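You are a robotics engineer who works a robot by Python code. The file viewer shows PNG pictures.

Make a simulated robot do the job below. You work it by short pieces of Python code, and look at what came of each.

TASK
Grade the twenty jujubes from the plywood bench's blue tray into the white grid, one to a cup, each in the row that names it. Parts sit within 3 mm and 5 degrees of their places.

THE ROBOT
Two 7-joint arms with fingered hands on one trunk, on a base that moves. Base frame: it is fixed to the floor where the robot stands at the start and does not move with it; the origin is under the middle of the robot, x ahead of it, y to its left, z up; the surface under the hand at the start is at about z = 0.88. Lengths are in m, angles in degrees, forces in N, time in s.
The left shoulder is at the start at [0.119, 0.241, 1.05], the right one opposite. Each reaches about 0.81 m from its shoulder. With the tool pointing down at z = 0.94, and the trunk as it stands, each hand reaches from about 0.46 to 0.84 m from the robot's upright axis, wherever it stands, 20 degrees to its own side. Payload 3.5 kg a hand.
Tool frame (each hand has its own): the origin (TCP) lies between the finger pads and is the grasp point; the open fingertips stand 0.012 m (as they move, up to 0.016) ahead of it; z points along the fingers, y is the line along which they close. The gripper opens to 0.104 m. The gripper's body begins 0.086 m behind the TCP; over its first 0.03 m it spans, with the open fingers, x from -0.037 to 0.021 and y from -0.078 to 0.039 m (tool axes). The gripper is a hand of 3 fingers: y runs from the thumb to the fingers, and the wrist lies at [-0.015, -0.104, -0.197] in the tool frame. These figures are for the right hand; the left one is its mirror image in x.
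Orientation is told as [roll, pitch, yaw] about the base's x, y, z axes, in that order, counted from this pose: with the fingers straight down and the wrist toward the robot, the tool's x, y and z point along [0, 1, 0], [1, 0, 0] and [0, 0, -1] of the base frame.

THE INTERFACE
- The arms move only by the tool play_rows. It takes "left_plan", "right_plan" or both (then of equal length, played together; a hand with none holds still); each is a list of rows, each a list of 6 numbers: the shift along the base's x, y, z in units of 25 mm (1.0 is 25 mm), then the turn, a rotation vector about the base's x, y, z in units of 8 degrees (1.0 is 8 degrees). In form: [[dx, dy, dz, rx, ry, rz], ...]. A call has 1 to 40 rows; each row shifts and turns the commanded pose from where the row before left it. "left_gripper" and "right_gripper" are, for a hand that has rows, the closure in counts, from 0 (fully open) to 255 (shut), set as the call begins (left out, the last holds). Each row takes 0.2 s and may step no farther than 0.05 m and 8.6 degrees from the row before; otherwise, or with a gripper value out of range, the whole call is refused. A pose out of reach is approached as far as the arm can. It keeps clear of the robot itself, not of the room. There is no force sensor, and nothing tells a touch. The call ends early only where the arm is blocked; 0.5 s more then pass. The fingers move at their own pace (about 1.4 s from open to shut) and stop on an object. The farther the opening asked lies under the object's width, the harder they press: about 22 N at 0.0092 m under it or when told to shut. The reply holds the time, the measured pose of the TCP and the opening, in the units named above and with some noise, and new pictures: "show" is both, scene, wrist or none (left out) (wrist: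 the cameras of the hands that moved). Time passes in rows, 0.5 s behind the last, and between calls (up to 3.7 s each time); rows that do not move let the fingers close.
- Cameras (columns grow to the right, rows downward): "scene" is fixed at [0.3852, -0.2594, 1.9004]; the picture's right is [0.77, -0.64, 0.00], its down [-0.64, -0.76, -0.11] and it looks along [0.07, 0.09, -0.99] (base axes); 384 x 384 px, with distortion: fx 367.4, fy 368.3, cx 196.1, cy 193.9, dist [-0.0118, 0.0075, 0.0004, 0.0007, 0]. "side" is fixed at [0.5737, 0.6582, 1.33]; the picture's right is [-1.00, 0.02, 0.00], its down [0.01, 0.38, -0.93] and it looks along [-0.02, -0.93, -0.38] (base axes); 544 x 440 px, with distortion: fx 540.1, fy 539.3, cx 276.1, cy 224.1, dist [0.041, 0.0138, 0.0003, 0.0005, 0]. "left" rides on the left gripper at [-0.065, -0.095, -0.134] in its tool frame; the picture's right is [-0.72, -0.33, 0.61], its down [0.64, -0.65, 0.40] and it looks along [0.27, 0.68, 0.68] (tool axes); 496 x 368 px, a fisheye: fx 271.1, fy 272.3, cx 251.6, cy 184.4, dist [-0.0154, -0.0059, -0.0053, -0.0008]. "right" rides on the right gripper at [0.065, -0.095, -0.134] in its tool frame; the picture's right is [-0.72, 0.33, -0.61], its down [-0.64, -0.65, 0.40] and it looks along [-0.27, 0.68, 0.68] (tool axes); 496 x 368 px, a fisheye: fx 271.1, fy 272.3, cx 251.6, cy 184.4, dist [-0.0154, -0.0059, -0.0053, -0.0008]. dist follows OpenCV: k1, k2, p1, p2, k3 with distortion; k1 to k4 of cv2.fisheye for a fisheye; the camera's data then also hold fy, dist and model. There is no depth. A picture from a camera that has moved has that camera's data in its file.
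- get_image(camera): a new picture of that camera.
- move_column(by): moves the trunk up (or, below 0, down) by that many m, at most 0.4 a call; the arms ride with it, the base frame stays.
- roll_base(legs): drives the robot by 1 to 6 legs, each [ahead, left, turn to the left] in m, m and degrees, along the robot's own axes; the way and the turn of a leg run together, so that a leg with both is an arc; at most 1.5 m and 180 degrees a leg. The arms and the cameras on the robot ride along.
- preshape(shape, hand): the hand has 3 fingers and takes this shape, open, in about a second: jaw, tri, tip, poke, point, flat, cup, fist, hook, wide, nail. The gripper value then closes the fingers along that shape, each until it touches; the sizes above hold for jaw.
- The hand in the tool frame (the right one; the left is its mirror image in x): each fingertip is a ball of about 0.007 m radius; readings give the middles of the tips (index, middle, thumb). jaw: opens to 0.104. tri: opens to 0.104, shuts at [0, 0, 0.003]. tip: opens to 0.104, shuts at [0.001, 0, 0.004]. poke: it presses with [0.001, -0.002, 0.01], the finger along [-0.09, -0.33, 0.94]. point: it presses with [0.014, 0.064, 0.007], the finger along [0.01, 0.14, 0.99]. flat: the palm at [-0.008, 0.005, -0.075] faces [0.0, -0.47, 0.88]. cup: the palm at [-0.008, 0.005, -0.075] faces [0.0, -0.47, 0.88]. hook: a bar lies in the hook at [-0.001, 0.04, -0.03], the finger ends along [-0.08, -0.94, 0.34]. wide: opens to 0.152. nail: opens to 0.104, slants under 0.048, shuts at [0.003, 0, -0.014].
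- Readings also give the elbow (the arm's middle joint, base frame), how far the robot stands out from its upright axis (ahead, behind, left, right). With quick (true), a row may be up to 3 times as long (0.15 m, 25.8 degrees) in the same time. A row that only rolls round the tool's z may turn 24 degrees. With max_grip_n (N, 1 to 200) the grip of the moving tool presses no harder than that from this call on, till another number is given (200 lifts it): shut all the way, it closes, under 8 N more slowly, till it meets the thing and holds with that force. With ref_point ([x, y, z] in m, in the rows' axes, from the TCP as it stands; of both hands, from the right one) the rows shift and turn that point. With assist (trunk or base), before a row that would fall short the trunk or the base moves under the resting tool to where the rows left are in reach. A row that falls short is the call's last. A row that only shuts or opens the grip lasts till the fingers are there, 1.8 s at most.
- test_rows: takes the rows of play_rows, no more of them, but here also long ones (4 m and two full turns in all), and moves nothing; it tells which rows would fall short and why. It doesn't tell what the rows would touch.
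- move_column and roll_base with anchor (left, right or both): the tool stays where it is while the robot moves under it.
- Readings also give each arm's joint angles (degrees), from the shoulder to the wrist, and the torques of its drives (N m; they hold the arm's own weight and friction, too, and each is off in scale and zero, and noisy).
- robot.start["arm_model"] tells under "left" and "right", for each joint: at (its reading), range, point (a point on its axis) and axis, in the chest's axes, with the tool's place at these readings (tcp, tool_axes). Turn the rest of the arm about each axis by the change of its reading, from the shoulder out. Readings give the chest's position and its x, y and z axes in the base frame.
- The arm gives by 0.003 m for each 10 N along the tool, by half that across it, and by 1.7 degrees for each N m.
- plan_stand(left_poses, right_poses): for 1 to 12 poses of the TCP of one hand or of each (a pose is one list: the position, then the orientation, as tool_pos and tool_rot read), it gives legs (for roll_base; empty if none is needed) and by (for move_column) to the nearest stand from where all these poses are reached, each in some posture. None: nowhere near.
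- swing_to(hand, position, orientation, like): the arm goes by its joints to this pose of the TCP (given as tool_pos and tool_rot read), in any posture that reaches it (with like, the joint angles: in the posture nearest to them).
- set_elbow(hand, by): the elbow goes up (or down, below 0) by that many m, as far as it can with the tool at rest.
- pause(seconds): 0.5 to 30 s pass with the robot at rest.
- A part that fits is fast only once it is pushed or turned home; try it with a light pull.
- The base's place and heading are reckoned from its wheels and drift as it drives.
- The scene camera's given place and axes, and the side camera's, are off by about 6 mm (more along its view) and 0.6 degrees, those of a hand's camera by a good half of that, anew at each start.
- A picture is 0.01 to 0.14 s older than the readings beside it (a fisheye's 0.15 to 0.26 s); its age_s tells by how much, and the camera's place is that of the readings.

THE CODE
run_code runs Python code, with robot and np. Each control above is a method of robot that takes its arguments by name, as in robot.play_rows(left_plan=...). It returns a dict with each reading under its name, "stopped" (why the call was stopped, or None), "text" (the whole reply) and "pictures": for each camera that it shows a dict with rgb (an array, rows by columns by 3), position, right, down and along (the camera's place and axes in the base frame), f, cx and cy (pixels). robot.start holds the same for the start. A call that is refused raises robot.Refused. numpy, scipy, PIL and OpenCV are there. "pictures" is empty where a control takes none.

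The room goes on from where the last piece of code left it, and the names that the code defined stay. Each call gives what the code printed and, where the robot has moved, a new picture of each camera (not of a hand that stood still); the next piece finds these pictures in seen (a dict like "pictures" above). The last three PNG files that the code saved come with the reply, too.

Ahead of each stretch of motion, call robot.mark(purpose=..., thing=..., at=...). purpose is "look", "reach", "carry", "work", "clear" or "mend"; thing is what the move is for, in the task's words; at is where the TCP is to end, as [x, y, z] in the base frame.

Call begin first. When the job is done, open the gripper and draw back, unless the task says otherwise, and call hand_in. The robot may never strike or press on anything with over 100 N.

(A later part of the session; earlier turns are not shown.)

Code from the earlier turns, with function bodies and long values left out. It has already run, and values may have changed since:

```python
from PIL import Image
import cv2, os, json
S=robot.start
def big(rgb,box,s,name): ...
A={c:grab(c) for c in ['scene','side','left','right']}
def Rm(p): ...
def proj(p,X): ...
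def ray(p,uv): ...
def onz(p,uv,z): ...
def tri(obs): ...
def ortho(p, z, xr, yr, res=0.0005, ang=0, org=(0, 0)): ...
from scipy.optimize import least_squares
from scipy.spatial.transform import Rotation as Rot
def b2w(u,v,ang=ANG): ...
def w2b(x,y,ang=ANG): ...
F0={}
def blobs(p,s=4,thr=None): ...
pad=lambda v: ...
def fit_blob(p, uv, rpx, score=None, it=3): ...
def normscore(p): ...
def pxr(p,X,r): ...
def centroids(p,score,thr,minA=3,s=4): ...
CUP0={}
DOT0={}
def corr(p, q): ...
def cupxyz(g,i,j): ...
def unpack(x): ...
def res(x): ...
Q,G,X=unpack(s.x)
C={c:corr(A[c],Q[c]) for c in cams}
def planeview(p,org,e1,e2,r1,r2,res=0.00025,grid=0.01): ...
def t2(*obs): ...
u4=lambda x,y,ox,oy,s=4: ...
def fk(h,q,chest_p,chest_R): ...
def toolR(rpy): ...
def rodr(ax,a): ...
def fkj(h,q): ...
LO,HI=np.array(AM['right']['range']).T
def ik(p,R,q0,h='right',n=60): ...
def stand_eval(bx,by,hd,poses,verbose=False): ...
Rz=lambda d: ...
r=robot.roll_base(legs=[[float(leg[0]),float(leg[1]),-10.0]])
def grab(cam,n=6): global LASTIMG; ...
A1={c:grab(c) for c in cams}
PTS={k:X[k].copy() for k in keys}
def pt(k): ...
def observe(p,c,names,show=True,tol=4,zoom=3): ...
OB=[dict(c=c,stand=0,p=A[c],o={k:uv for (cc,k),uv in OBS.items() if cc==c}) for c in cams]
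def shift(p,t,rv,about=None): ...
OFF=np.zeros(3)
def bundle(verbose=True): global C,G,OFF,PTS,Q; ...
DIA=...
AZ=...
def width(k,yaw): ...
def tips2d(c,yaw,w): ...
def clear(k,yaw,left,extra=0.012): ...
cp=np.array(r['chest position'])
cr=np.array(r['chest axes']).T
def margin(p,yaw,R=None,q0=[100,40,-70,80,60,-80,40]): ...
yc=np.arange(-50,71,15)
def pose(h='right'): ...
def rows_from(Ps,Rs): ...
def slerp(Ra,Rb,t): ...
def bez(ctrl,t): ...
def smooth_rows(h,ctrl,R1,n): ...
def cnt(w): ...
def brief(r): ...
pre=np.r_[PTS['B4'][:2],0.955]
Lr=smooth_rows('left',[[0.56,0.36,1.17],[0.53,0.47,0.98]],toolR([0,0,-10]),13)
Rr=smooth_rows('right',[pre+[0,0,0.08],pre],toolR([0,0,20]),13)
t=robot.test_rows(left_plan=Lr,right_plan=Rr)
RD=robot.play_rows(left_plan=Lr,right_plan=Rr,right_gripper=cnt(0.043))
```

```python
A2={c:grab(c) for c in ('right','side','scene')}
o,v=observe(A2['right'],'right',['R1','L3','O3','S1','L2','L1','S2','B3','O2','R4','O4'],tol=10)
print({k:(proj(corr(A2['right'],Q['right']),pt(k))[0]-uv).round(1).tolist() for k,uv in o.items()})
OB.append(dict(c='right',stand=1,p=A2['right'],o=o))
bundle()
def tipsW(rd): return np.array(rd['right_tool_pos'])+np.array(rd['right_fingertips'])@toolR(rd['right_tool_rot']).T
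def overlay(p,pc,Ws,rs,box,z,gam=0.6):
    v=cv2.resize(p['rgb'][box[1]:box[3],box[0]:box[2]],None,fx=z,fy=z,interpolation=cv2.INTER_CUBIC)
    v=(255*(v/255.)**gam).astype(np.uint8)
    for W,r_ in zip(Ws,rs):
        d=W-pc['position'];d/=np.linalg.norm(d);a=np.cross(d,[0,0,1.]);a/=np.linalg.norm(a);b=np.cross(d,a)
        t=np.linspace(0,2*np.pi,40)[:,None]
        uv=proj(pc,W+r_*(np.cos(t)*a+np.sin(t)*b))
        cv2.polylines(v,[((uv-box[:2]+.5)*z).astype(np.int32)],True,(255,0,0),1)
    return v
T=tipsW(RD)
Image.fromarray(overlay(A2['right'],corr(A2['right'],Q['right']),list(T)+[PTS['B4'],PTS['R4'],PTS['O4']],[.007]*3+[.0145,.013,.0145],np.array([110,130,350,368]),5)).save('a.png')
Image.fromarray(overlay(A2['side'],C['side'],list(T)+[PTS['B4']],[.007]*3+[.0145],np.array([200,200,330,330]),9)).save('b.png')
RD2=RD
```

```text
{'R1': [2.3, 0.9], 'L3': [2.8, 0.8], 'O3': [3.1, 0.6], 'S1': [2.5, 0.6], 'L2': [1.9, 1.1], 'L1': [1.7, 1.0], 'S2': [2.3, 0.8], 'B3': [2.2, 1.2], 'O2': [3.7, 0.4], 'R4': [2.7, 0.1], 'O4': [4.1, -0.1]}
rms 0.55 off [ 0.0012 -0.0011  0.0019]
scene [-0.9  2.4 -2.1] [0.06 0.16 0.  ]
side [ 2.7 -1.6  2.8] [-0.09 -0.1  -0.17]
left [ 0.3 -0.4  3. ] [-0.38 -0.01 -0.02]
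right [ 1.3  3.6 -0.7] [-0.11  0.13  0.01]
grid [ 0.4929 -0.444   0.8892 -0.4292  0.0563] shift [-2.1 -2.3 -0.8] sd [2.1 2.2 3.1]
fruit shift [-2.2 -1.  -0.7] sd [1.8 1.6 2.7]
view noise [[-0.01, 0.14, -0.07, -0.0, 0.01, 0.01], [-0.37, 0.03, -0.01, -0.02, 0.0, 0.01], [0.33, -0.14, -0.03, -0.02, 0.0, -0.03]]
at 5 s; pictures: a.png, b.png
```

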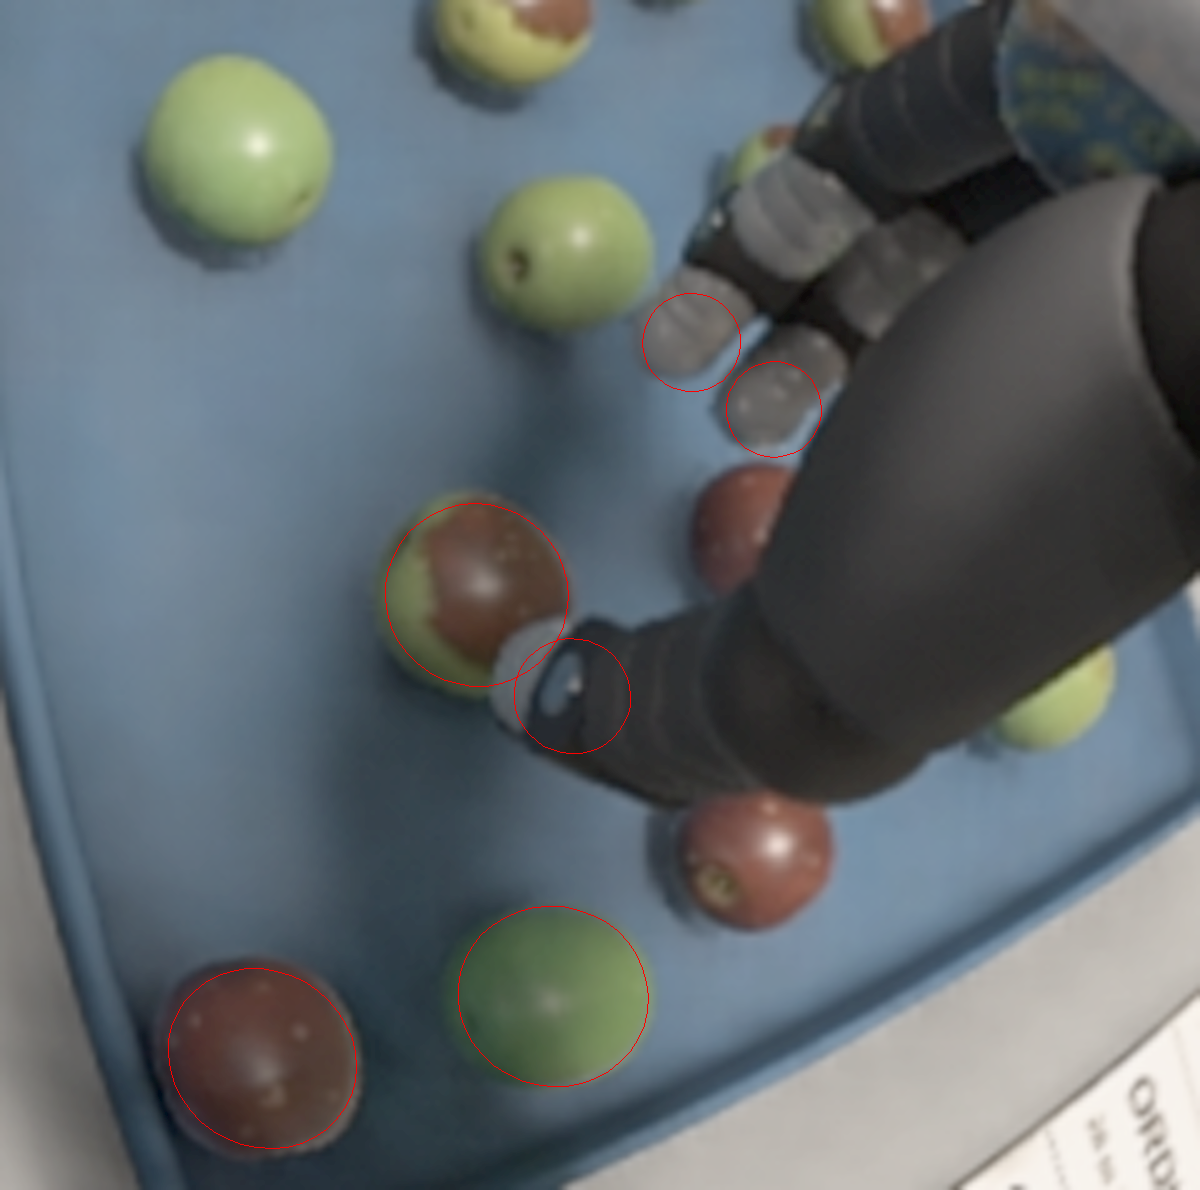

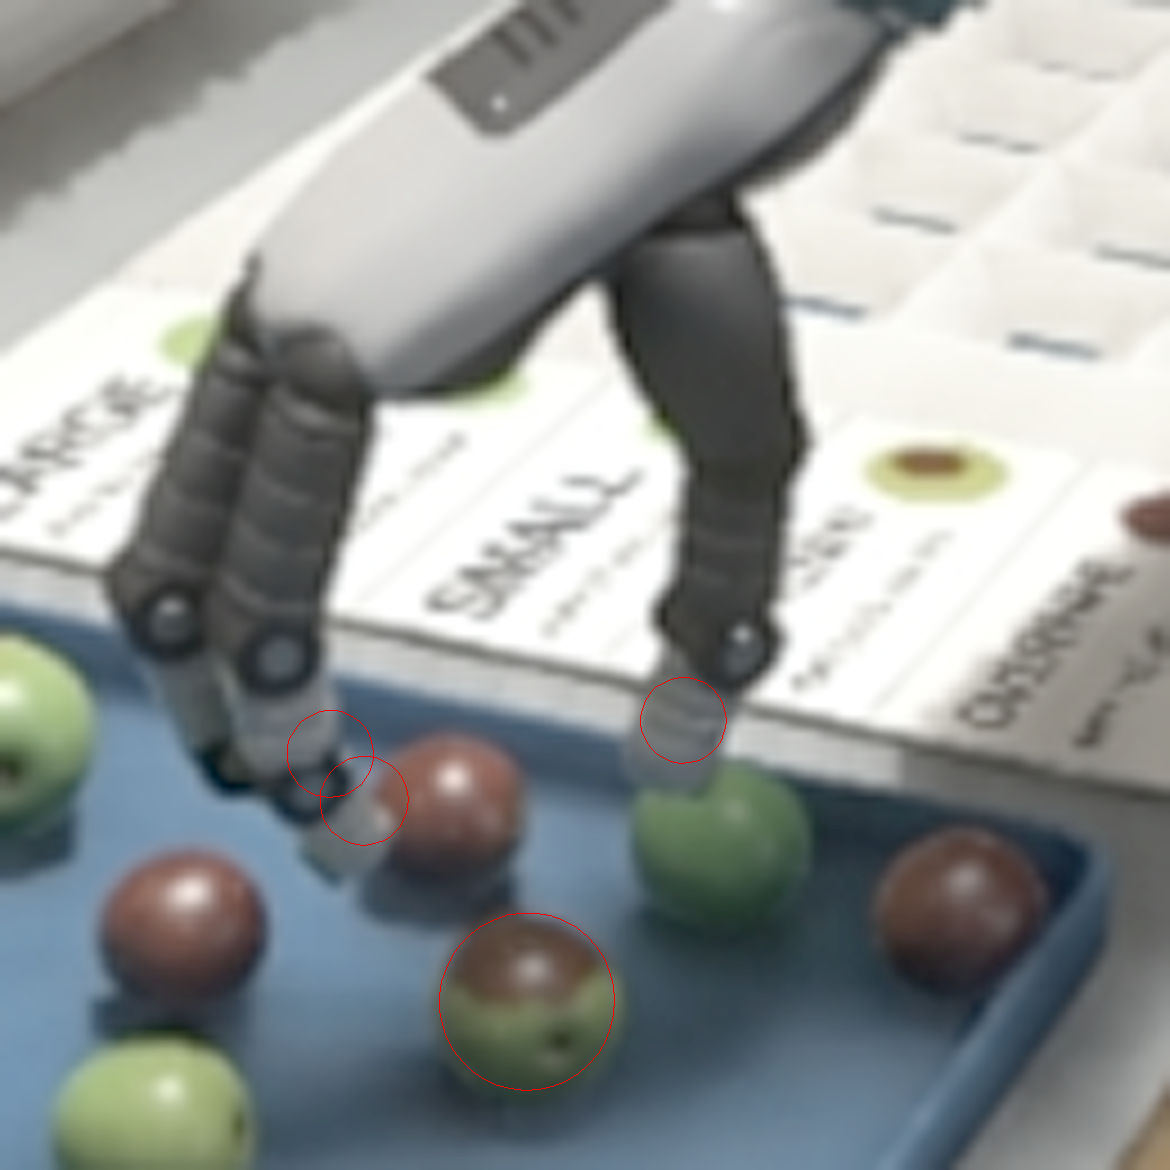

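```python
def tipsH(rd,h): return np.array(rd[h+'_tool_pos'])+np.array(rd[h+'_fingertips'])@toolR(rd[h+'_tool_rot']).T
def s0(W): return W@Rot.from_rotvec([0,0,OFF[2]]).as_matrix().T+[OFF[0],OFF[1],0]
items=[('side',A['side'],C['side'],s0(tipsH(S,'left'))),('side',A1['side'],C['side'],tipsH(r,'left')),('side',A['side'],C['side'],s0(tipsH(S,'right'))),
('scene',A['scene'],C['scene'],s0(tipsH(S,'left'))),('scene',A1['scene'],C['scene'],tipsH(r,'left')),
('right',A1['right'],corr(A1['right'],Q['right']),tipsH(r,'right')),('left',A['left'],corr(A['left'],Q['left']),tipsH(S,'left')),('right',A2['right'],corr(A2['right'],Q['right']),tipsH(RD2,'right')),('side',A2['side'],C['side'],tipsH(RD2,'right'))]
tiles=[];TB=[]
for c,p,pc,T in items:
    for grp in (T[:2],T[2:]):
        uv=proj(pc,grp).mean(0);x0,y0=np.clip((uv-[24,24]).astype(int),0,None)
        box=np.array([x0,y0,x0+48,y0+48]);v=overlay(p,pc,list(grp),[.007]*len(grp),box,6)
        cv2.putText(v,f'{len(tiles)} {c} {x0},{y0}',(2,14),0,.45,(255,255,0),1);tiles.append(v);TB.append(box)
Image.fromarray(np.vstack([np.hstack(tiles[i:i+6]) for i in (0,6,12)])).save('a.png')
```

```text
at 5 s; pictures: a.png
```

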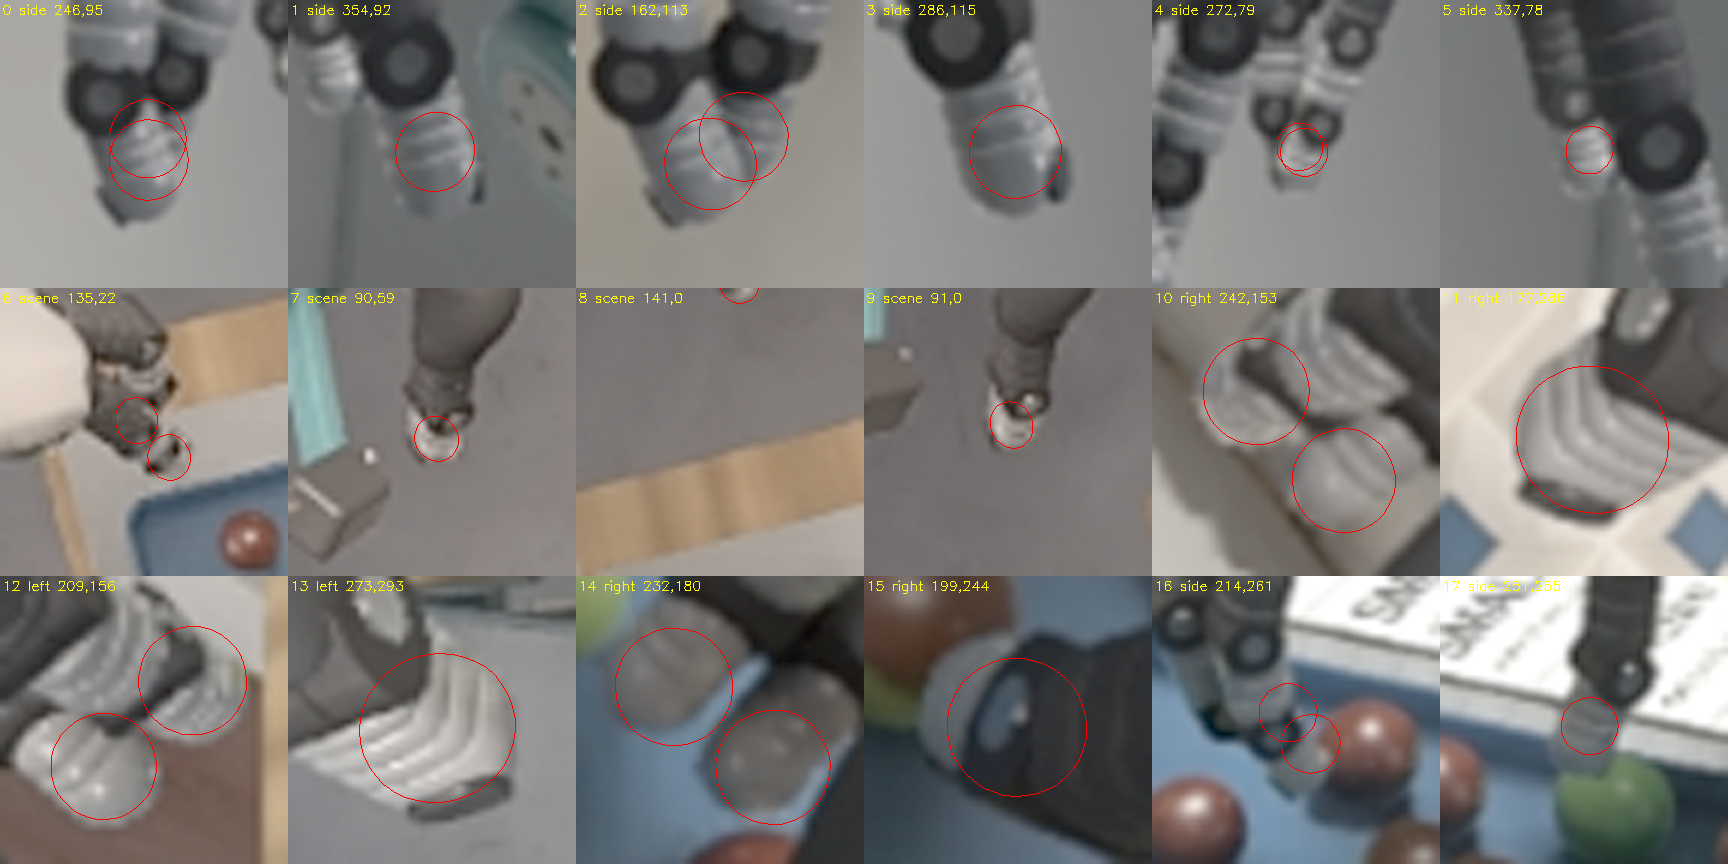

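```python
def cam_in_tool(rd,p,h='right'):
    R=toolR(rd[h+'_tool_rot']);return ((p['position']-rd[h+'_tool_pos'])@R).round(4),(Rm(p)@R).round(3)
print(cam_in_tool(S,A['right']));print(cam_in_tool(r,A1['right']));print(cam_in_tool(RD2,A2['right']))
TL0,TL1,TR0,TR1,TR2=s0(tipsH(S,'left')),tipsH(r,'left'),s0(tipsH(S,'right')),tipsH(r,'right'),tipsH(RD2,'right')
EXTRA=[('side',A['side'],TL0[1],(269.4,125.1),1.),('side',A['side'],TL0[2],(377.3,120.8),1.),('side',A['side'],TL1[1],(182.6,142.6),1.),('side',A['side'],TL1[2],(309.9,142.8),1.),
('side',A['side'],TR0[0],(295.8,106.6),.8),('side',A['side'],TR0[2],(361.1,106.1),.8),('side',A['side'],TR2[0],(237.9,292.6),.7),('side',A['side'],TR2[2],(274.1,282.9),.7),
('right',A1['right'],TR1[0],(258.3,170.6),1.5),('right',A1['right'],TR1[1],(273.3,184.3),1.5),('right',A1['right'],TR1[2],(201.9,310.9),1.5),
('left',A1['left'],TL1[0],(240.6,173.9),1.5),('left',A1['left'],TL1[1],(226.3,187.9),1.5),('left',A1['left'],TL1[2],(297.9,318.6),1.5),
('right',A2['right'],TR2[0],(246.4,196.6),1.5),('right',A2['right'],TR2[1],(261.9,209.9),1.5)]
bundle()
for c,pp,Y,uv,sg in EXTRA: print(c,(proj(C[c] if c=='side' else corr(pp,Q[c]),Y)[0]-uv).round(1))
print({k:PTS[k].round(4).tolist() for k in ('B4','R4','L1','S1','D0')})
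```

```text
(array([ 0.0658, -0.0954, -0.1335]), array([[-0.716,  0.328, -0.616],
       [-0.644, -0.651,  0.402],
       [-0.269,  0.685,  0.677]]))
(array([ 0.0643, -0.0943, -0.1346]), array([[-0.718,  0.328, -0.614],
       [-0.642, -0.653,  0.402],
       [-0.269,  0.683,  0.68 ]]))
(array([ 0.0654, -0.0956, -0.1331]), array([[-0.72 ,  0.326, -0.613],
       [-0.641, -0.652,  0.406],
       [-0.267,  0.685,  0.678]]))
rms 0.59 off [ 0.0015 -0.0003  0.0019]
scene [-2.3  2.7 -2. ] [0.02 0.16 0.05]
side [ 3.3 -4.8  5.5] [-0.    0.01 -0.28]
left [ 0.  -0.1  0.3] [-0.29  0.05 -0.07]
right [ 2.1  3.  -3.9] [-0.16  0.19 -0.  ]
grid [ 0.4906 -0.442   0.8947 -0.4301  0.056 ] shift [-2.2  2.   5.5] sd [0.9 1.2 1.3]
fruit shift [-2.6 -0.5  4.5] sd [0.6 0.6 0.9]
view noise [[0.08, 0.03, 0.0, -0.01, 0.0, 0.01], [-0.2, -0.02, -0.05, -0.03, -0.0, 0.02], [0.35, -0.25, 0.42, -0.02, -0.01, -0.03]]
side [-0.3 -0.8]
side [-0.2 -0.7]
side [-0.3  0.6]
side [-0.3  0.7]
side [ 0.1 -0.5]
side [-0.6 -1.2]
side [ 0.5 -1.2]
side [-0.1 -0.5]
right [-0.8 -0.2]
right [-1.4  0.7]
right [-0.7 -2.1]
left [0.7 2.3]
left [0.5 2.3]
left [-0.6 -0.8]
right [0.1 1.7]
right [0.8 1.5]
{'B4': [0.5854, -0.042, 0.9102], 'R4': [0.5115, -0.0729, 0.9102], 'L1': [0.801, 0.0621, 0.9142], 'S1': [0.697, 0.1121, 0.9069], 'D0': [0.6555, -0.352, 0.8939]}
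at 5 s; pictures: none, as the robot has not moved
```

```python
def grasp_tcp(k,yaw,dz=0.0015,off=(0,0)):
    R=toolR([0,0,yaw]);return PTS[k]+R@np.array([0.002+off[0],off[1],0])+[0,0,0.0037+dz]
def line_rows(p1,R1,fr):
    p0,Ra=pose();fr=[0]+list(fr)
    return rows_from([p0+(np.array(p1)-p0)*x for x in fr],[slerp(Ra,R1,x) for x in fr])
g=grasp_tcp('B4',20)
p0,Ra=pose()
Ps=[p0,np.r_[g[:2],0.942],np.r_[g[:2],0.929],np.r_[g[:2],0.920],g]
R1=toolR([0,0,20])
rows=rows_from(Ps,[toolR([0,0,20])]*5)
robot.mark(purpose='reach',thing='blotched jujube',at=g.round(4).tolist())
RD=robot.play_rows(right_plan=rows);brief(RD);print(g)
def look(names,fn='a.png',n=3):
    pr=grab('right',n);ps=grab('side',n);T=tipsW(RD)
    Ws=list(T)+[PTS[k] if isinstance(k,str) else k for k in names];rs=[.007]*3+[DIA[k]/2e3*1.04 if isinstance(k,str) else .003 for k in names]
    v1=overlay(pr,corr(pr,Q['right']),Ws,rs,np.array([150,130,330,310]),4)
    u=proj(C['side'],RD['right_tool_pos'])[0].astype(int)
    v2=overlay(ps,C['side'],Ws,rs,np.array([u[0]-45,u[1]-50,u[0]+45,u[1]+40]),8)
    Image.fromarray(np.hstack([v1,v2])).save(fn);return pr,ps
pr,ps=look(['B4'])
```

```text
t 6.3 stop None pos [0.586, -0.04, 0.9149] rot [-0.3, 0.3, 20.0] w 0.0433 elbow [0.3411, -0.3155, 1.0546] q [106.2, 47.1, -77.7, 118.5, 71.3, -73.3, 43.1]
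[ 0.58467179 -0.04013429  0.91538914]
at 6 s; pictures: scene, right, side, a.png
```

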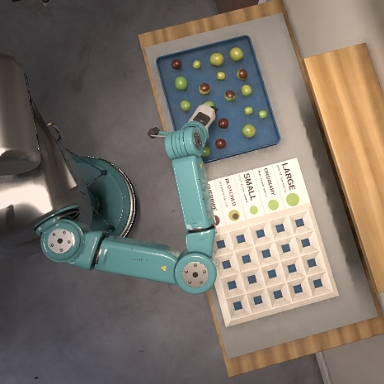

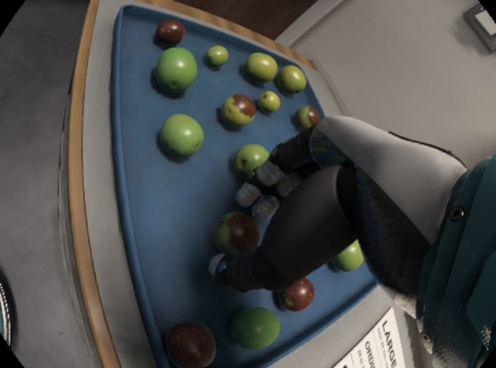

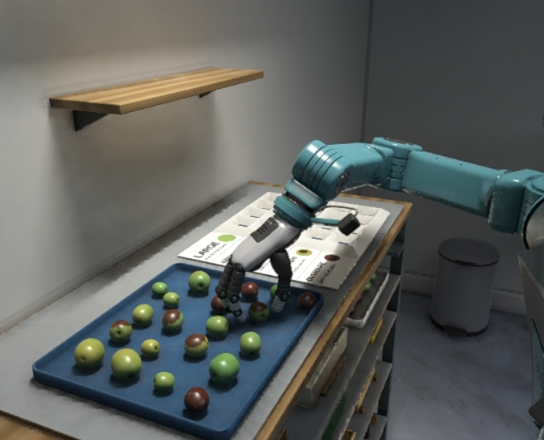

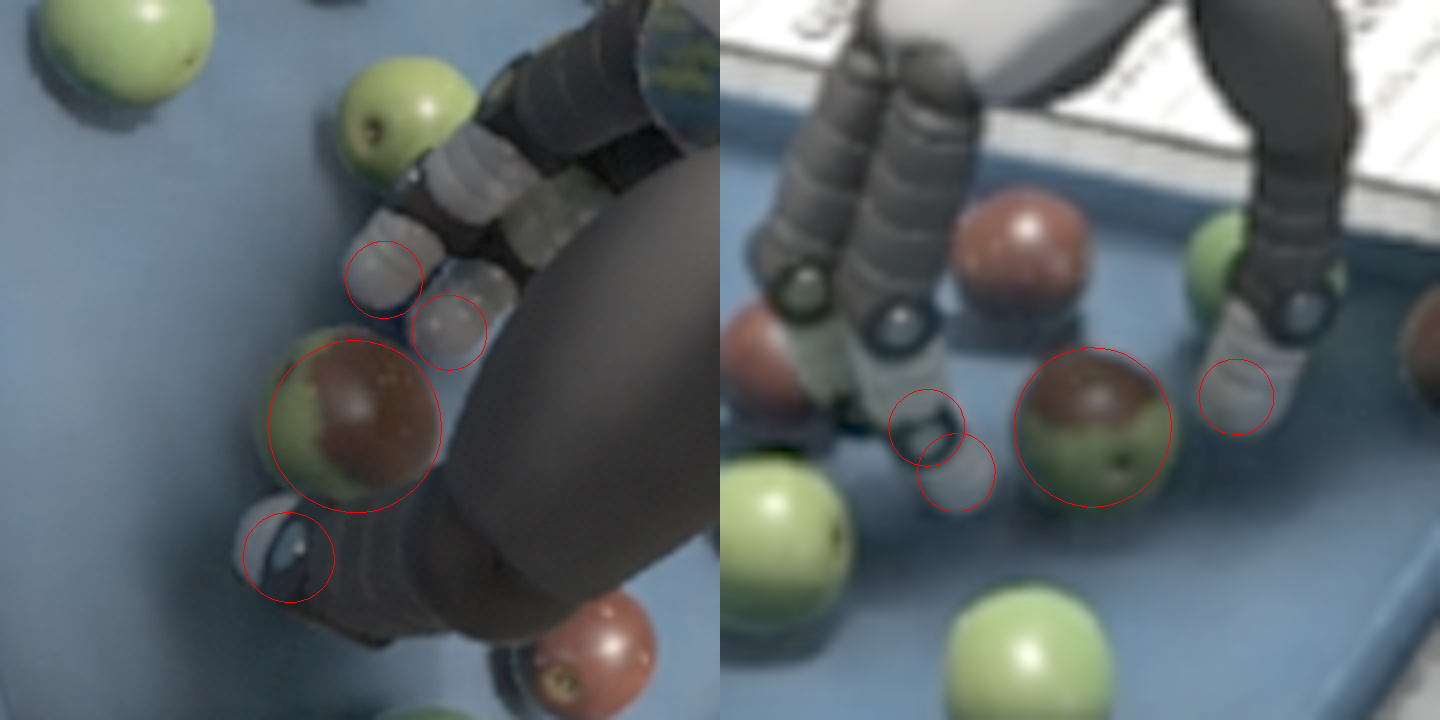

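```python
RD=robot.play_rows(right_plan=[[0]*6],right_gripper=255,max_grip_n=5);brief(RD);print(RD['right_fingertips'])
pr,ps=look(['B4'])
```

```text
t 7.7 stop None pos [0.5861, -0.0401, 0.9149] rot [-0.3, 0.3, 20.0] w 0.0289 elbow [0.3411, -0.3155, 1.0546] q [106.2, 47.1, -77.7, 118.5, 71.3, -73.4, 43.0]
[[0.0063, 0.019, 0.0043], [-0.0113, 0.0196, 0.003], [-0.0004, -0.0205, 0.0025]]
at 8 s; pictures: scene, right, side, a.png
```

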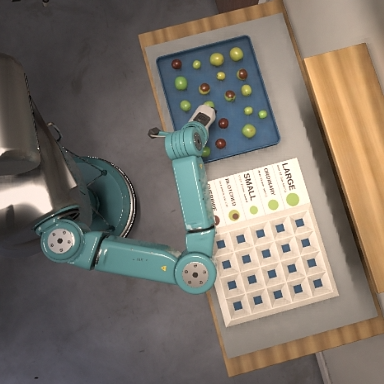

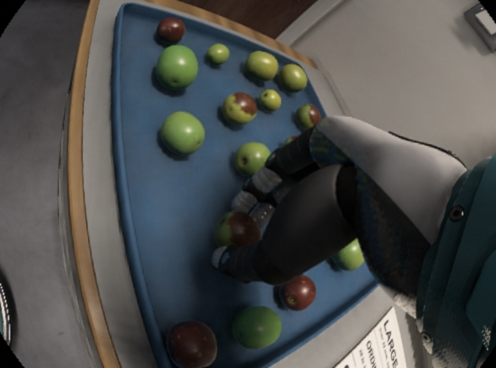

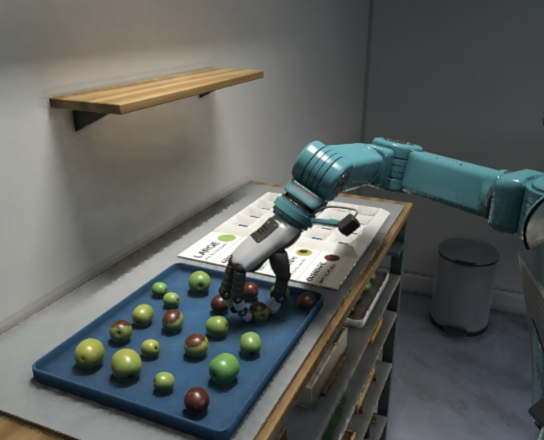

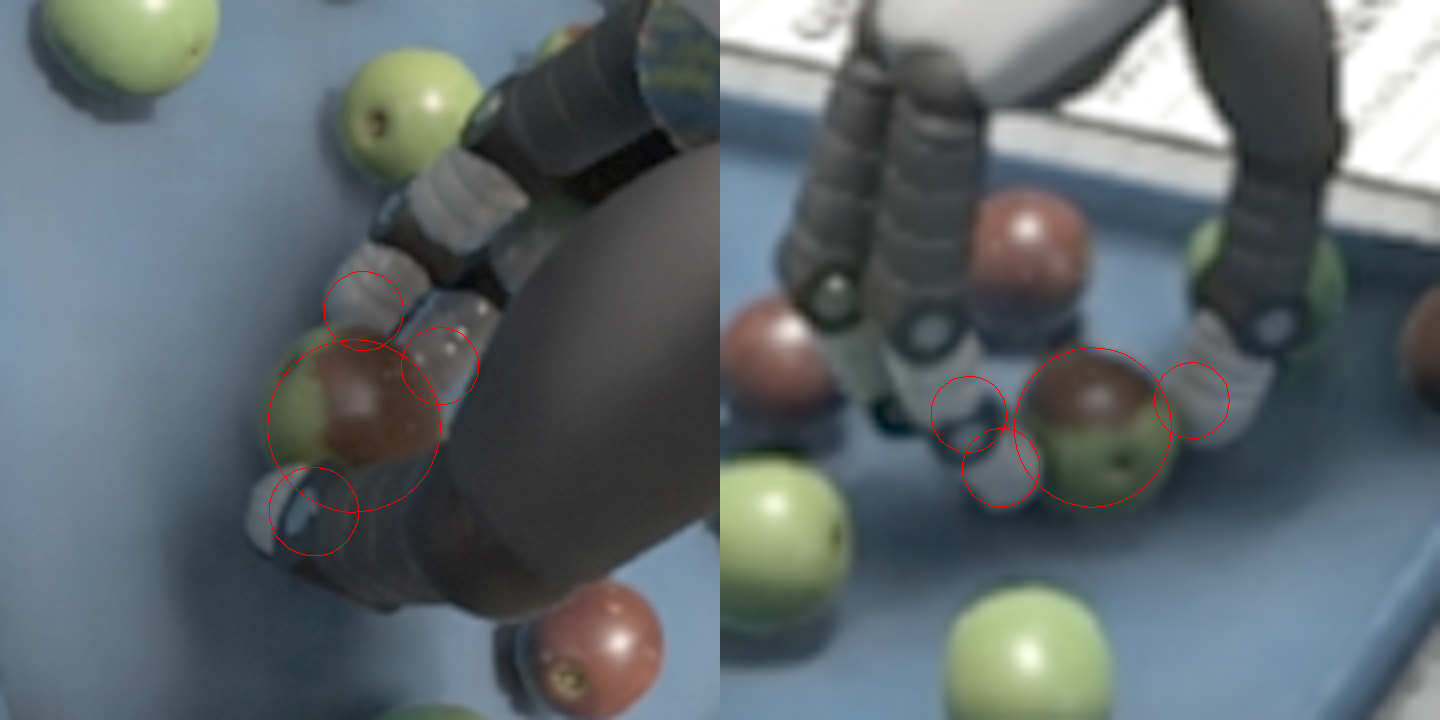

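```python
A3={c:grab(c) for c in ('right',)}
o,v=observe(A3['right'],'right',['R1','L3','O3','S1','L2','L1','S2','B3','R4','O4'],tol=10)
print({k:(proj(corr(A3['right'],Q['right']),pt(k))[0]-uv).round(1).tolist() for k,uv in o.items()})
print([ (lambda p:(p['age_s'],fit_blob(p,o['L3'],20,normscore(p))[0].round(2).tolist()))(robot.get_image(camera='right')['pictures']['right']) for i in range(4)])
OB.append(dict(c='right',stand=1,p=A3['right'],o=o));bundle()
def hand_spheres(tcp,R,w):
    h=w/2+.0062+max(0,min(0.0008,(w-.03)*.06));sp=[]
    for lat,ht,r_ in ((0,0,7),(5.5,8.5,8),(11,17,9.5),(11,30,9),(11,45,11)): sp.append([0,-h-lat/1e3,.003-ht/1e3,r_/1e3])
    for x0,x1 in ((.0063,.009),(-.0113,-.014)):
        for lat,ht,r_ in ((0,0,7),(4,11.5,7.5),(8,22,7.5),(12,33,8.5)): sp.append([x0+(x1-x0)*ht/33,h-.0012+lat/1e3,.0037-ht/1e3,r_/1e3])
    sp=np.array(sp);return tcp+sp[:,:3]@R.T,sp[:,3]
def sph_clear(Wc,Wr,cs,rs):
    if len(cs)==0: return 0.03
    d=Wc[:,None]-np.array(cs)[None];d[...,2]=np.maximum(d[...,2],0)
    return min(0.03,(np.linalg.norm(d,axis=2)-Wr[:,None]-np.array(rs)[None]).min())
DB=w2b(*(PTS['R4']-X['R4'])[:2]);RIM=np.array([0.486+DB[0],0.757+DB[0],0.116+DB[1],0.434+DB[1]]);ZR=0.9115
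def rim_clear(Wc,Wr):
    B=np.array([w2b(*t[:2]) for t in Wc]);d=np.min([B[:,0]-RIM[0],RIM[1]-B[:,0],B[:,1]-RIM[2],RIM[3]-B[:,1]],0)
    dz=np.maximum(Wc[:,2]-ZR,0);return (np.hypot(np.maximum(d,0),dz)-Wr).min()
def clear(k,yaw,left,extra=0.011,dz=0.002):
    Wc,Wr=hand_spheres(grasp_tcp(k,yaw,dz),toolR([0,0,yaw]),width(k,yaw)+extra)
    nb=[n for n in left if n!=k]
    return min(sph_clear(Wc,Wr,[PTS[n] for n in nb],[DIA[n]/2e3*1.08 for n in nb]),rim_clear(Wc,Wr))
YR={k:(-35,45) for k in F0};YR.update(L1=(-5,10),L2=(-20,40),B1=(-30,35),S1=(-35,45),R1=(-35,45),S4=(-30,50),R4=(20,65),O1=(-35,45))
ys=np.arange(-35,66,5)
PAIR={(k,y):{n:sph_clear(*hand_spheres(grasp_tcp(k,y,.002),toolR([0,0,y]),width(k,y)+.011),[PTS[n]],[DIA[n]/2e3*1.08]) for n in F0 if n!=k} for k in F0 for y in ys}
RC={(k,y):rim_clear(*hand_spheres(grasp_tcp(k,y,.002),toolR([0,0,y]),width(k,y)+.011)) for k in F0 for y in ys}
def best(k,left):
    b=None
    for y in ys:
        if not YR[k][0]<=y<=YR[k][1]: continue
        cn=min([0.03]+[PAIR[(k,y)][n] for n in left if n!=k]);c=min(cn,RC[(k,y)]+.002)
        cost=np.exp(-cn/.004)*10+np.exp(-(RC[(k,y)]+.002)/.004)*10+0.3*((y+8)/40)**2+0.12*abs(np.sin(np.radians(2*(y-AZ[k]))))
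        if b is None or cost<b[0]: b=(cost,y,cn,RC[(k,y)])
    return b
beam=[(0,[],frozenset(F0)-{'B4'})]
for step in range(19):
    nx={}
    for c,seq,left in beam:
        for k in left:
            b=best(k,left);l=left-{k};h=b[0]-best(k,[])[0]+(0.03 if seq and seq[-1][0][0]!=k[0] else 0)
            if l not in nx or nx[l][0]>c+h: nx[l]=(c+h,seq+[(k,int(b[1]),round(b[2]*1e3,1),round(b[3]*1e3,1))],l)
    beam=sorted(nx.values(),key=lambda t:t[0])[:25]
print(beam[0][0]);print(beam[0][1])
```

```text
{'R1': [-0.4, 1.3], 'L3': [-0.3, 1.3], 'O3': [-0.5, 1.9], 'S1': [0.1, 1.2], 'L2': [0.3, 1.4], 'L1': [0.3, 1.3], 'S2': [0.2, 1.4], 'B3': [-0.8, 2.3], 'O4': [0.6, 2.7]}
[(0.218, [177.14, 66.24]), (0.218, [177.39, 66.05]), (0.218, [177.19, 66.2]), (0.218, [177.29, 66.12])]
rms 0.61 off [ 0.0016 -0.0002  0.002 ]
scene [-2.6  2.7 -2.2] [0.03 0.17 0.07]
side [ 3.2 -5.1  5.4] [-0.02  0.03 -0.26]
left [-0.   0.   0.2] [-0.28  0.02 -0.04]
right [ 2.   3.1 -4.3] [-0.17  0.2   0.02]
grid [ 0.4906 -0.4416  0.8947 -0.4303  0.056 ] shift [-0.   0.4 -0. ] sd [0.9 1.1 1.3]
fruit shift [0.1 0.4 0.2] sd [0.6 0.6 0.8]
view noise [[-0.01, 0.1, -0.06, -0.02, -0.01, 0.03], [0.75, 0.02, 0.48, -0.01, -0.02, -0.01], [-0.56, -0.87, -0.12, -0.03, 0.03, -0.04]]
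5.154449490895098
[('R2', -5, np.float64(25.0), np.float64(68.8)), ('S4', 50, np.float64(15.7), np.float64(4.3)), ('S3', -20, np.float64(27.5), np.float64(28.7)), ('L4', 0, np.float64(28.8), np.float64(28.2)), ('L3', 5, np.float64(22.3), np.float64(12.8)), ('O3', 20, np.float64(20.6), np.float64(13.4)), ('O2', -15, np.float64(16.5), np.float64(59.5)), ('B1', 0, np.float64(20.6), np.float64(15.1)), ('S2', -35, np.float64(19.7), np.float64(69.6)), ('B3', 0, 30.0, np.float64(63.8)), ('L2', 40, np.float64(16.4), np.float64(12.9)), ('L1', 10, 30.0, np.float64(13.5)), ('S1', 10, np.float64(21.4), np.float64(16.7)), ('R1', -25, 30.0, np.float64(14.0)), ('R4', 50, np.float64(19.5), np.float64(-3.4)), ('R3', 30, np.float64(10.0), np.float64(5.5)), ('O4', -10, 30.0, np.float64(11.3)), ('O1', 40, np.float64(18.4), np.float64(24.2)), ('B2', -5, 30.0, np.float64(61.7))]
at 8 s; pictures: none, as the robot has not moved
```

```python
PLAN=[(k,y) for k,y,_,_ in beam[0][1]]
def arch(p0,Ra,p1,Rb,zc=0.975,v0=0.022,v1=0.022,s0=0.008,s1=0.005,acc=0.012,vmax=0.046,hc=0.09):
    p0=np.array(p0,float);p1=np.array(p1,float);d=np.r_[(p1-p0)[:2],0];L=np.linalg.norm(d);e=d/L;hc=min(hc,L/2)
    a0=np.r_[p0[:2],zc];a1=np.r_[p1[:2],zc];b0=np.r_[p0[:2],min(p0[2]+v0,zc)];b1=np.r_[p1[:2],min(p1[2]+v1,zc)]
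    t=np.linspace(0,1,80)
    path=np.array([p0+(b0-p0)*x for x in t]+[bez([b0,a0,a0+e*hc],x) for x in t]+[bez([a0+e*hc,a1-e*hc],x) for x in t]+[bez([a1-e*hc,a1,b1],x) for x in t]+[b1+(p1-b1)*x for x in t])
    sl=np.r_[0,np.cumsum(np.linalg.norm(np.diff(path,axis=0),axis=1)+1e-12)];T=sl[-1]
    ang=np.degrees(Rot.from_matrix(Rb@Ra.T).magnitude())
    for n in range(3,41):
        st=np.minimum(vmax,np.minimum(s0+acc*np.arange(n),s1+acc*np.arange(n)[::-1]))
        if st.sum()<T: continue
        s=np.r_[0,np.cumsum(st)]*T/st.sum()
        Ps=np.stack([np.interp(s,sl,path[:,i]) for i in range(3)],1)
        w=np.minimum(np.linalg.norm(np.diff(Ps[:,:2],axis=0),axis=1),0.025);fr=np.r_[0,np.cumsum(w)]/w.sum()
        if np.diff(fr).max()*ang<=8.2: break
    return Ps,[slerp(Ra,Rb,x) for x in fr]
WHERE={k:PTS[k].copy() for k in F0}
def path_clear(Ps,Rs,w,skip,held=None):
    nb=[k for k in WHERE if k not in skip];m=1
    cs=np.array([WHERE[k] for k in nb]);rs=np.array([DIA[k]/2e3*1.08 for k in nb])
    for i in range(len(Ps)-1):
        for x in (.25,.5,.75,1):
            p=Ps[i]*(1-x)+Ps[i+1]*x;Wc,Wr=hand_spheres(p,slerp(Rs[i],Rs[i+1],x),w)
            if held: Wc=np.vstack([Wc,p-[0,0,.0055]]);Wr=np.r_[Wr,DIA[held]/2e3*1.1]
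            m=min(m,(np.linalg.norm(Wc[:,None]-cs[None],axis=2)-Wr[:,None]-rs[None]).min())
    return m
def cup(i,j): return cupxyz(G,i,j)
INH=(PTS['B4']-RD['right_tool_pos'])@toolR(RD['right_tool_rot']);print('in hand',INH)
yaw=-40;R1=toolR([0,0,yaw])
tgt=cup(3,3)+[0,0,0.014+0.005]-R1@np.array([-0.002,0,0.0047])
Ps,Rs=arch(RD['right_tool_pos'],toolR([0,0,20]),tgt+[0,0,0.02],R1,v1=0.005)
print(len(Ps),path_clear(Ps,Rs,.029,['B4'],'B4'));rows=rows_from(Ps,Rs)
t=robot.test_rows(right_plan=rows);print(t['text'])
if 'every row is in reach' in t['text']:
    robot.mark(purpose='carry',thing='blotched jujube',at=tgt.round(4).tolist())
    RD=robot.play_rows(right_plan=rows);brief(RD);print(Ps[-1])
    A4={c:grab(c) for c in ('right','side')}
    o,v=observe(A4['right'],'right',list(CUP0)+list(DOT0),tol=8);Image.fromarray(v).save('b.png')
    print({k:(proj(corr(A4['right'],Q['right']),pt(k))[0]-uv).round(1).tolist() for k,uv in o.items()})
    look([cup(3,3),cup(3,2),cup(2,3),cup(4,3)])
```

```text
in hand [-0.00116431 -0.00115036  0.00453676]
17 0.021048382970755945
every row is in reach
right fingertips at the last pose, as now bent (base frame): [[0.424, -0.5, 0.934], [0.414, -0.513, 0.935], [0.389, -0.479, 0.936]]
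t 11.3 stop None pos [0.4037, -0.4912, 0.9377] rot [-0.1, 0.3, -39.8] w 0.0251 elbow [0.0567, -0.3638, 1.055] q [105.5, 103.9, -72.5, 104.0, 75.9, -74.2, 30.5]
[ 0.40597691 -0.49307867  0.93841003]
{'C00': [0.4, -2.7], 'C01': [0.6, -2.3], 'C02': [0.8, -1.8], 'C03': [1.1, -1.4], 'C10': [0.4, -3.4], 'C11': [0.7, -3.1], 'C12': [1.0, -2.5], 'C13': [1.2, -2.0], 'C20': [-0.2, -3.8], 'C21': [0.3, -3.3], 'C22': [0.8, -2.6], 'C23': [1.2, -2.1], 'C31': [-0.4, -3.2], 'C32': [0.4, -2.5], 'C41': [-1.5, -2.5], 'C42': [-0.2, -1.4], 'C43': [0.7, -0.7], 'D1': [0.2, -3.3]}
at 11 s; pictures: scene, right, side, b.png, a.png
```

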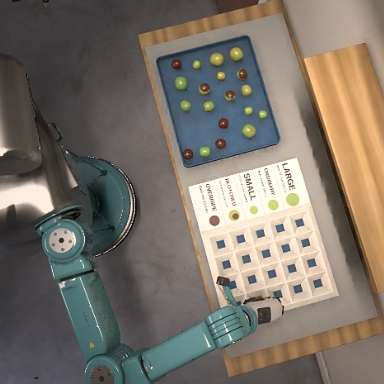

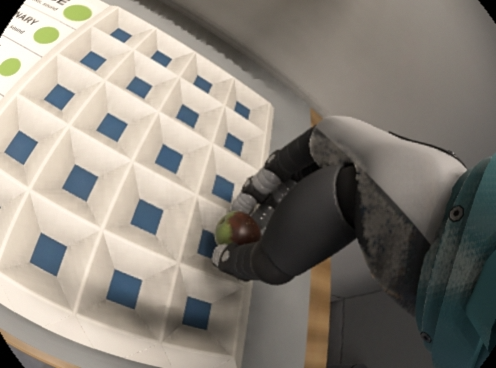

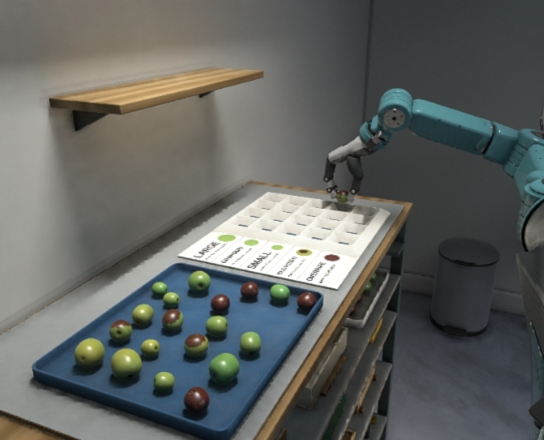

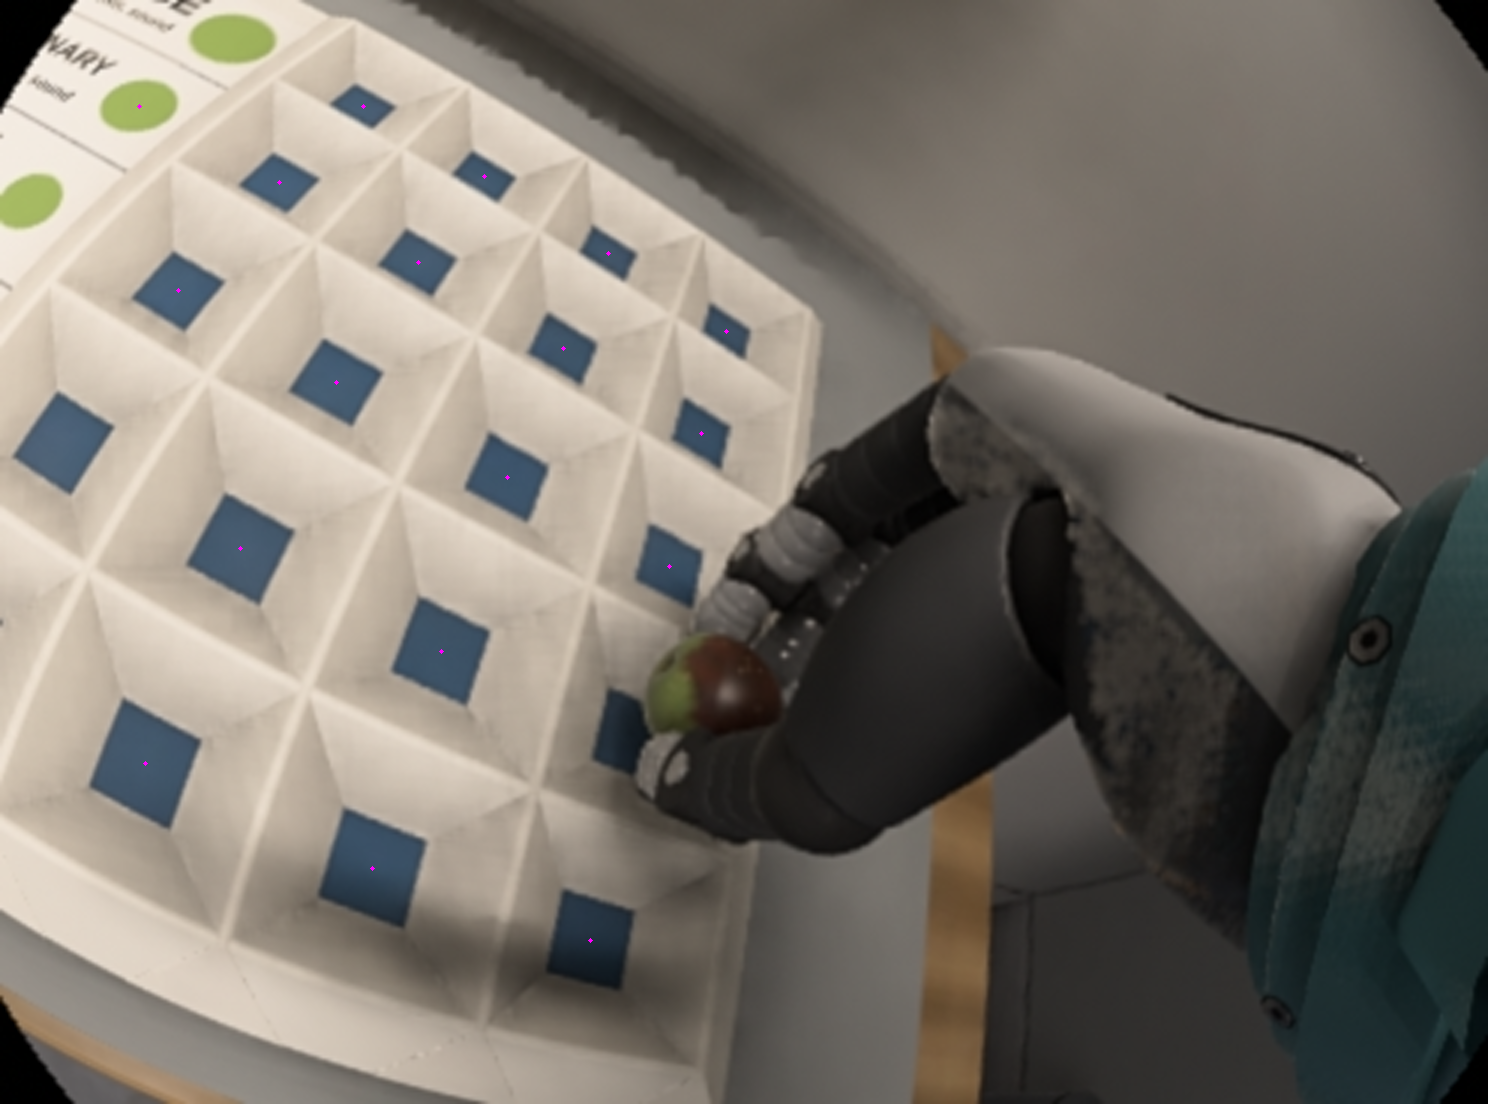

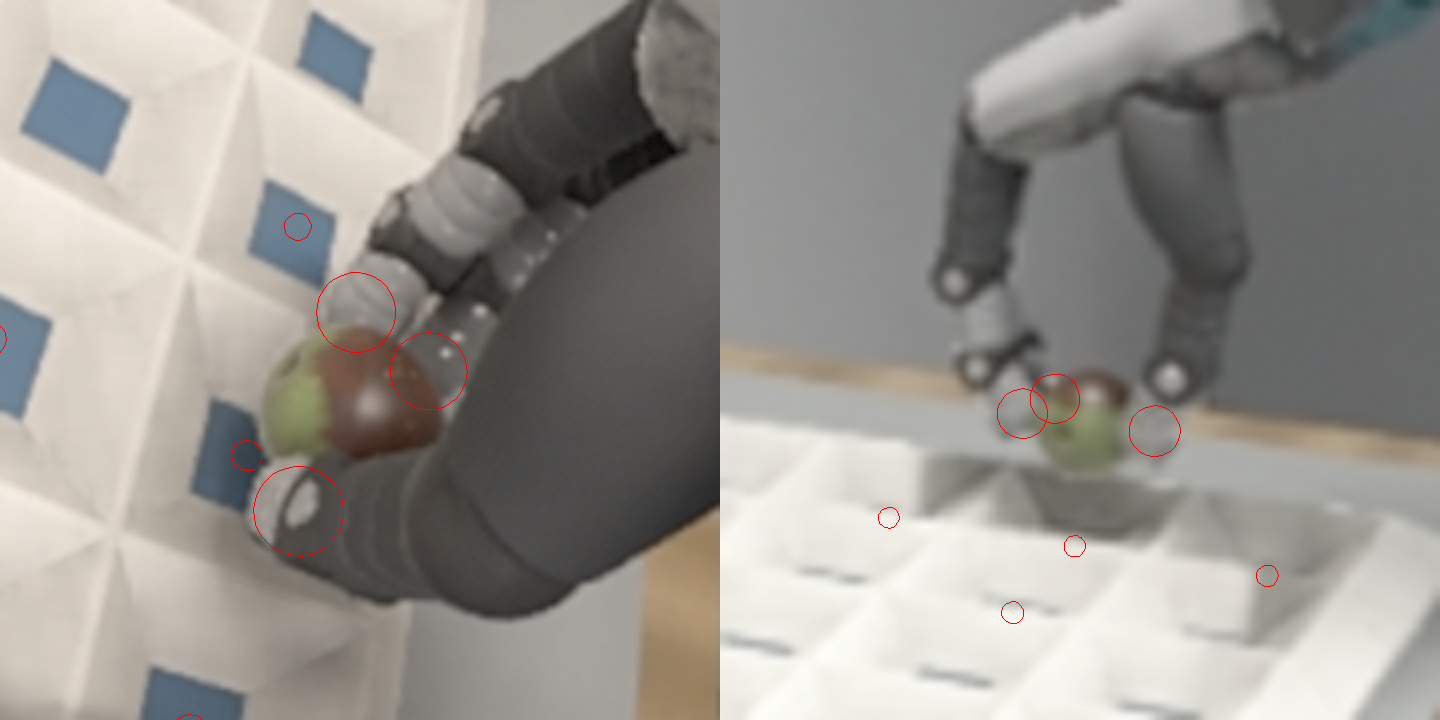

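```python
RD4=RD
print(cam_in_tool(RD,A4['right']));print(RD['right_fingertips'])
OB.append(dict(c='right',stand=1,p=A4['right'],o=o));bundle()
def pnp(p,o,prior=True):
    pc=corr(p,Q['right']);Y=np.array([pt(k) for k in o]);U=np.array(list(o.values()))
    s=least_squares(lambda q:np.r_[((proj(shift(pc,q[:3],q[3:]),Y)-U)/.4).ravel(),q/([.002]*3+[.003]*3)],np.zeros(6),loss='soft_l1',x_scale=.001)
    return shift(pc,s.x[:3],s.x[3:]),s.x,np.sqrt(np.mean(s.fun[:-6]**2))*.4
pc,q,e=pnp(A4['right'],o);print((q[:3]*1e3).round(1),np.degrees(q[3:]).round(2),e)
for (i,j),uv in {(2.5,.5):(205,377),(1.5,.5):(312,243),(2.5,1.5):(394,486),(1.5,1.5):(474,334),(3.5,1.5):(303,689),(2.5,2.5):(589,580),(3.5,2.5):(534,790),(3.5,.5):(86,568)}.items():
    uv=np.array(u4(*uv,0,0,3));c=cup(i,j)
    s=least_squares(lambda h:proj(pc,c+[0,0,h[0]])[0]-uv,[.014]);print(i,j,s.x.round(4),s.fun.round(1))
print([w2b(*(onz(pc,u4(*uv,0,0,3),G[2])[0]-cup(3,2))[:2],np.degrees(G[3])).round(4) for uv in ((423,597),(491,629),(467,705),(391,671))])
```

```text
(array([ 0.0643, -0.0947, -0.1342]), array([[-0.718,  0.327, -0.614],
       [-0.642, -0.652,  0.404],
       [-0.269,  0.684,  0.678]]))
[[0.0063, 0.0173, 0.0039], [-0.0117, 0.0181, 0.0044], [0.0009, -0.0225, 0.0019]]
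rms 0.64 off [ 0.0015 -0.0006  0.0022]
scene [-2.   2.2 -3.3] [-0.    0.11  0.12]
side [ 2.8 -5.8  4.6] [-0.11  0.05 -0.26]
left [-0.1 -0.   0.2] [-0.29  0.03  0.02]
right [ 2.3  2.8 -4.4] [-0.25  0.12  0.08]
grid [ 0.4902 -0.4422  0.8936 -0.4306  0.0561] shift [-0.4 -0.6 -1.2] sd [0.7 0.8 1.1]
fruit shift [ 0.   0.1 -0.5] sd [0.6 0.6 0.8]
view noise [[0.68, 0.12, 0.28, -0.0, -0.02, -0.01], [-0.73, -0.72, -0.33, -0.03, 0.03, -0.04], [0.15, 0.05, 2.29, 0.03, -0.0, -0.03]]
[ 0.3 -0.1  2.6] [ 0.1   0.05 -0.05] 0.13816519812924777
2.5 0.5 [0.0136] [0.4 0.1]
1.5 0.5 [0.0127] [0.2 0.1]
2.5 1.5 [0.0124] [0.2 0.1]
1.5 1.5 [0.0137] [0.3 0.2]
3.5 1.5 [0.0132] [0.7 0.4]
2.5 2.5 [0.0153] [0.9 1.1]
3.5 2.5 [0.0137] [-0.1 -0.2]
3.5 0.5 [0.0146] [ 0.2 -0. ]
[array([0.0111, 0.0091]), array([ 0.0115, -0.0104]), array([-0.0102, -0.0106]), array([-0.0105,  0.01  ])]
at 11 s; pictures: none, as the robot has not moved
```

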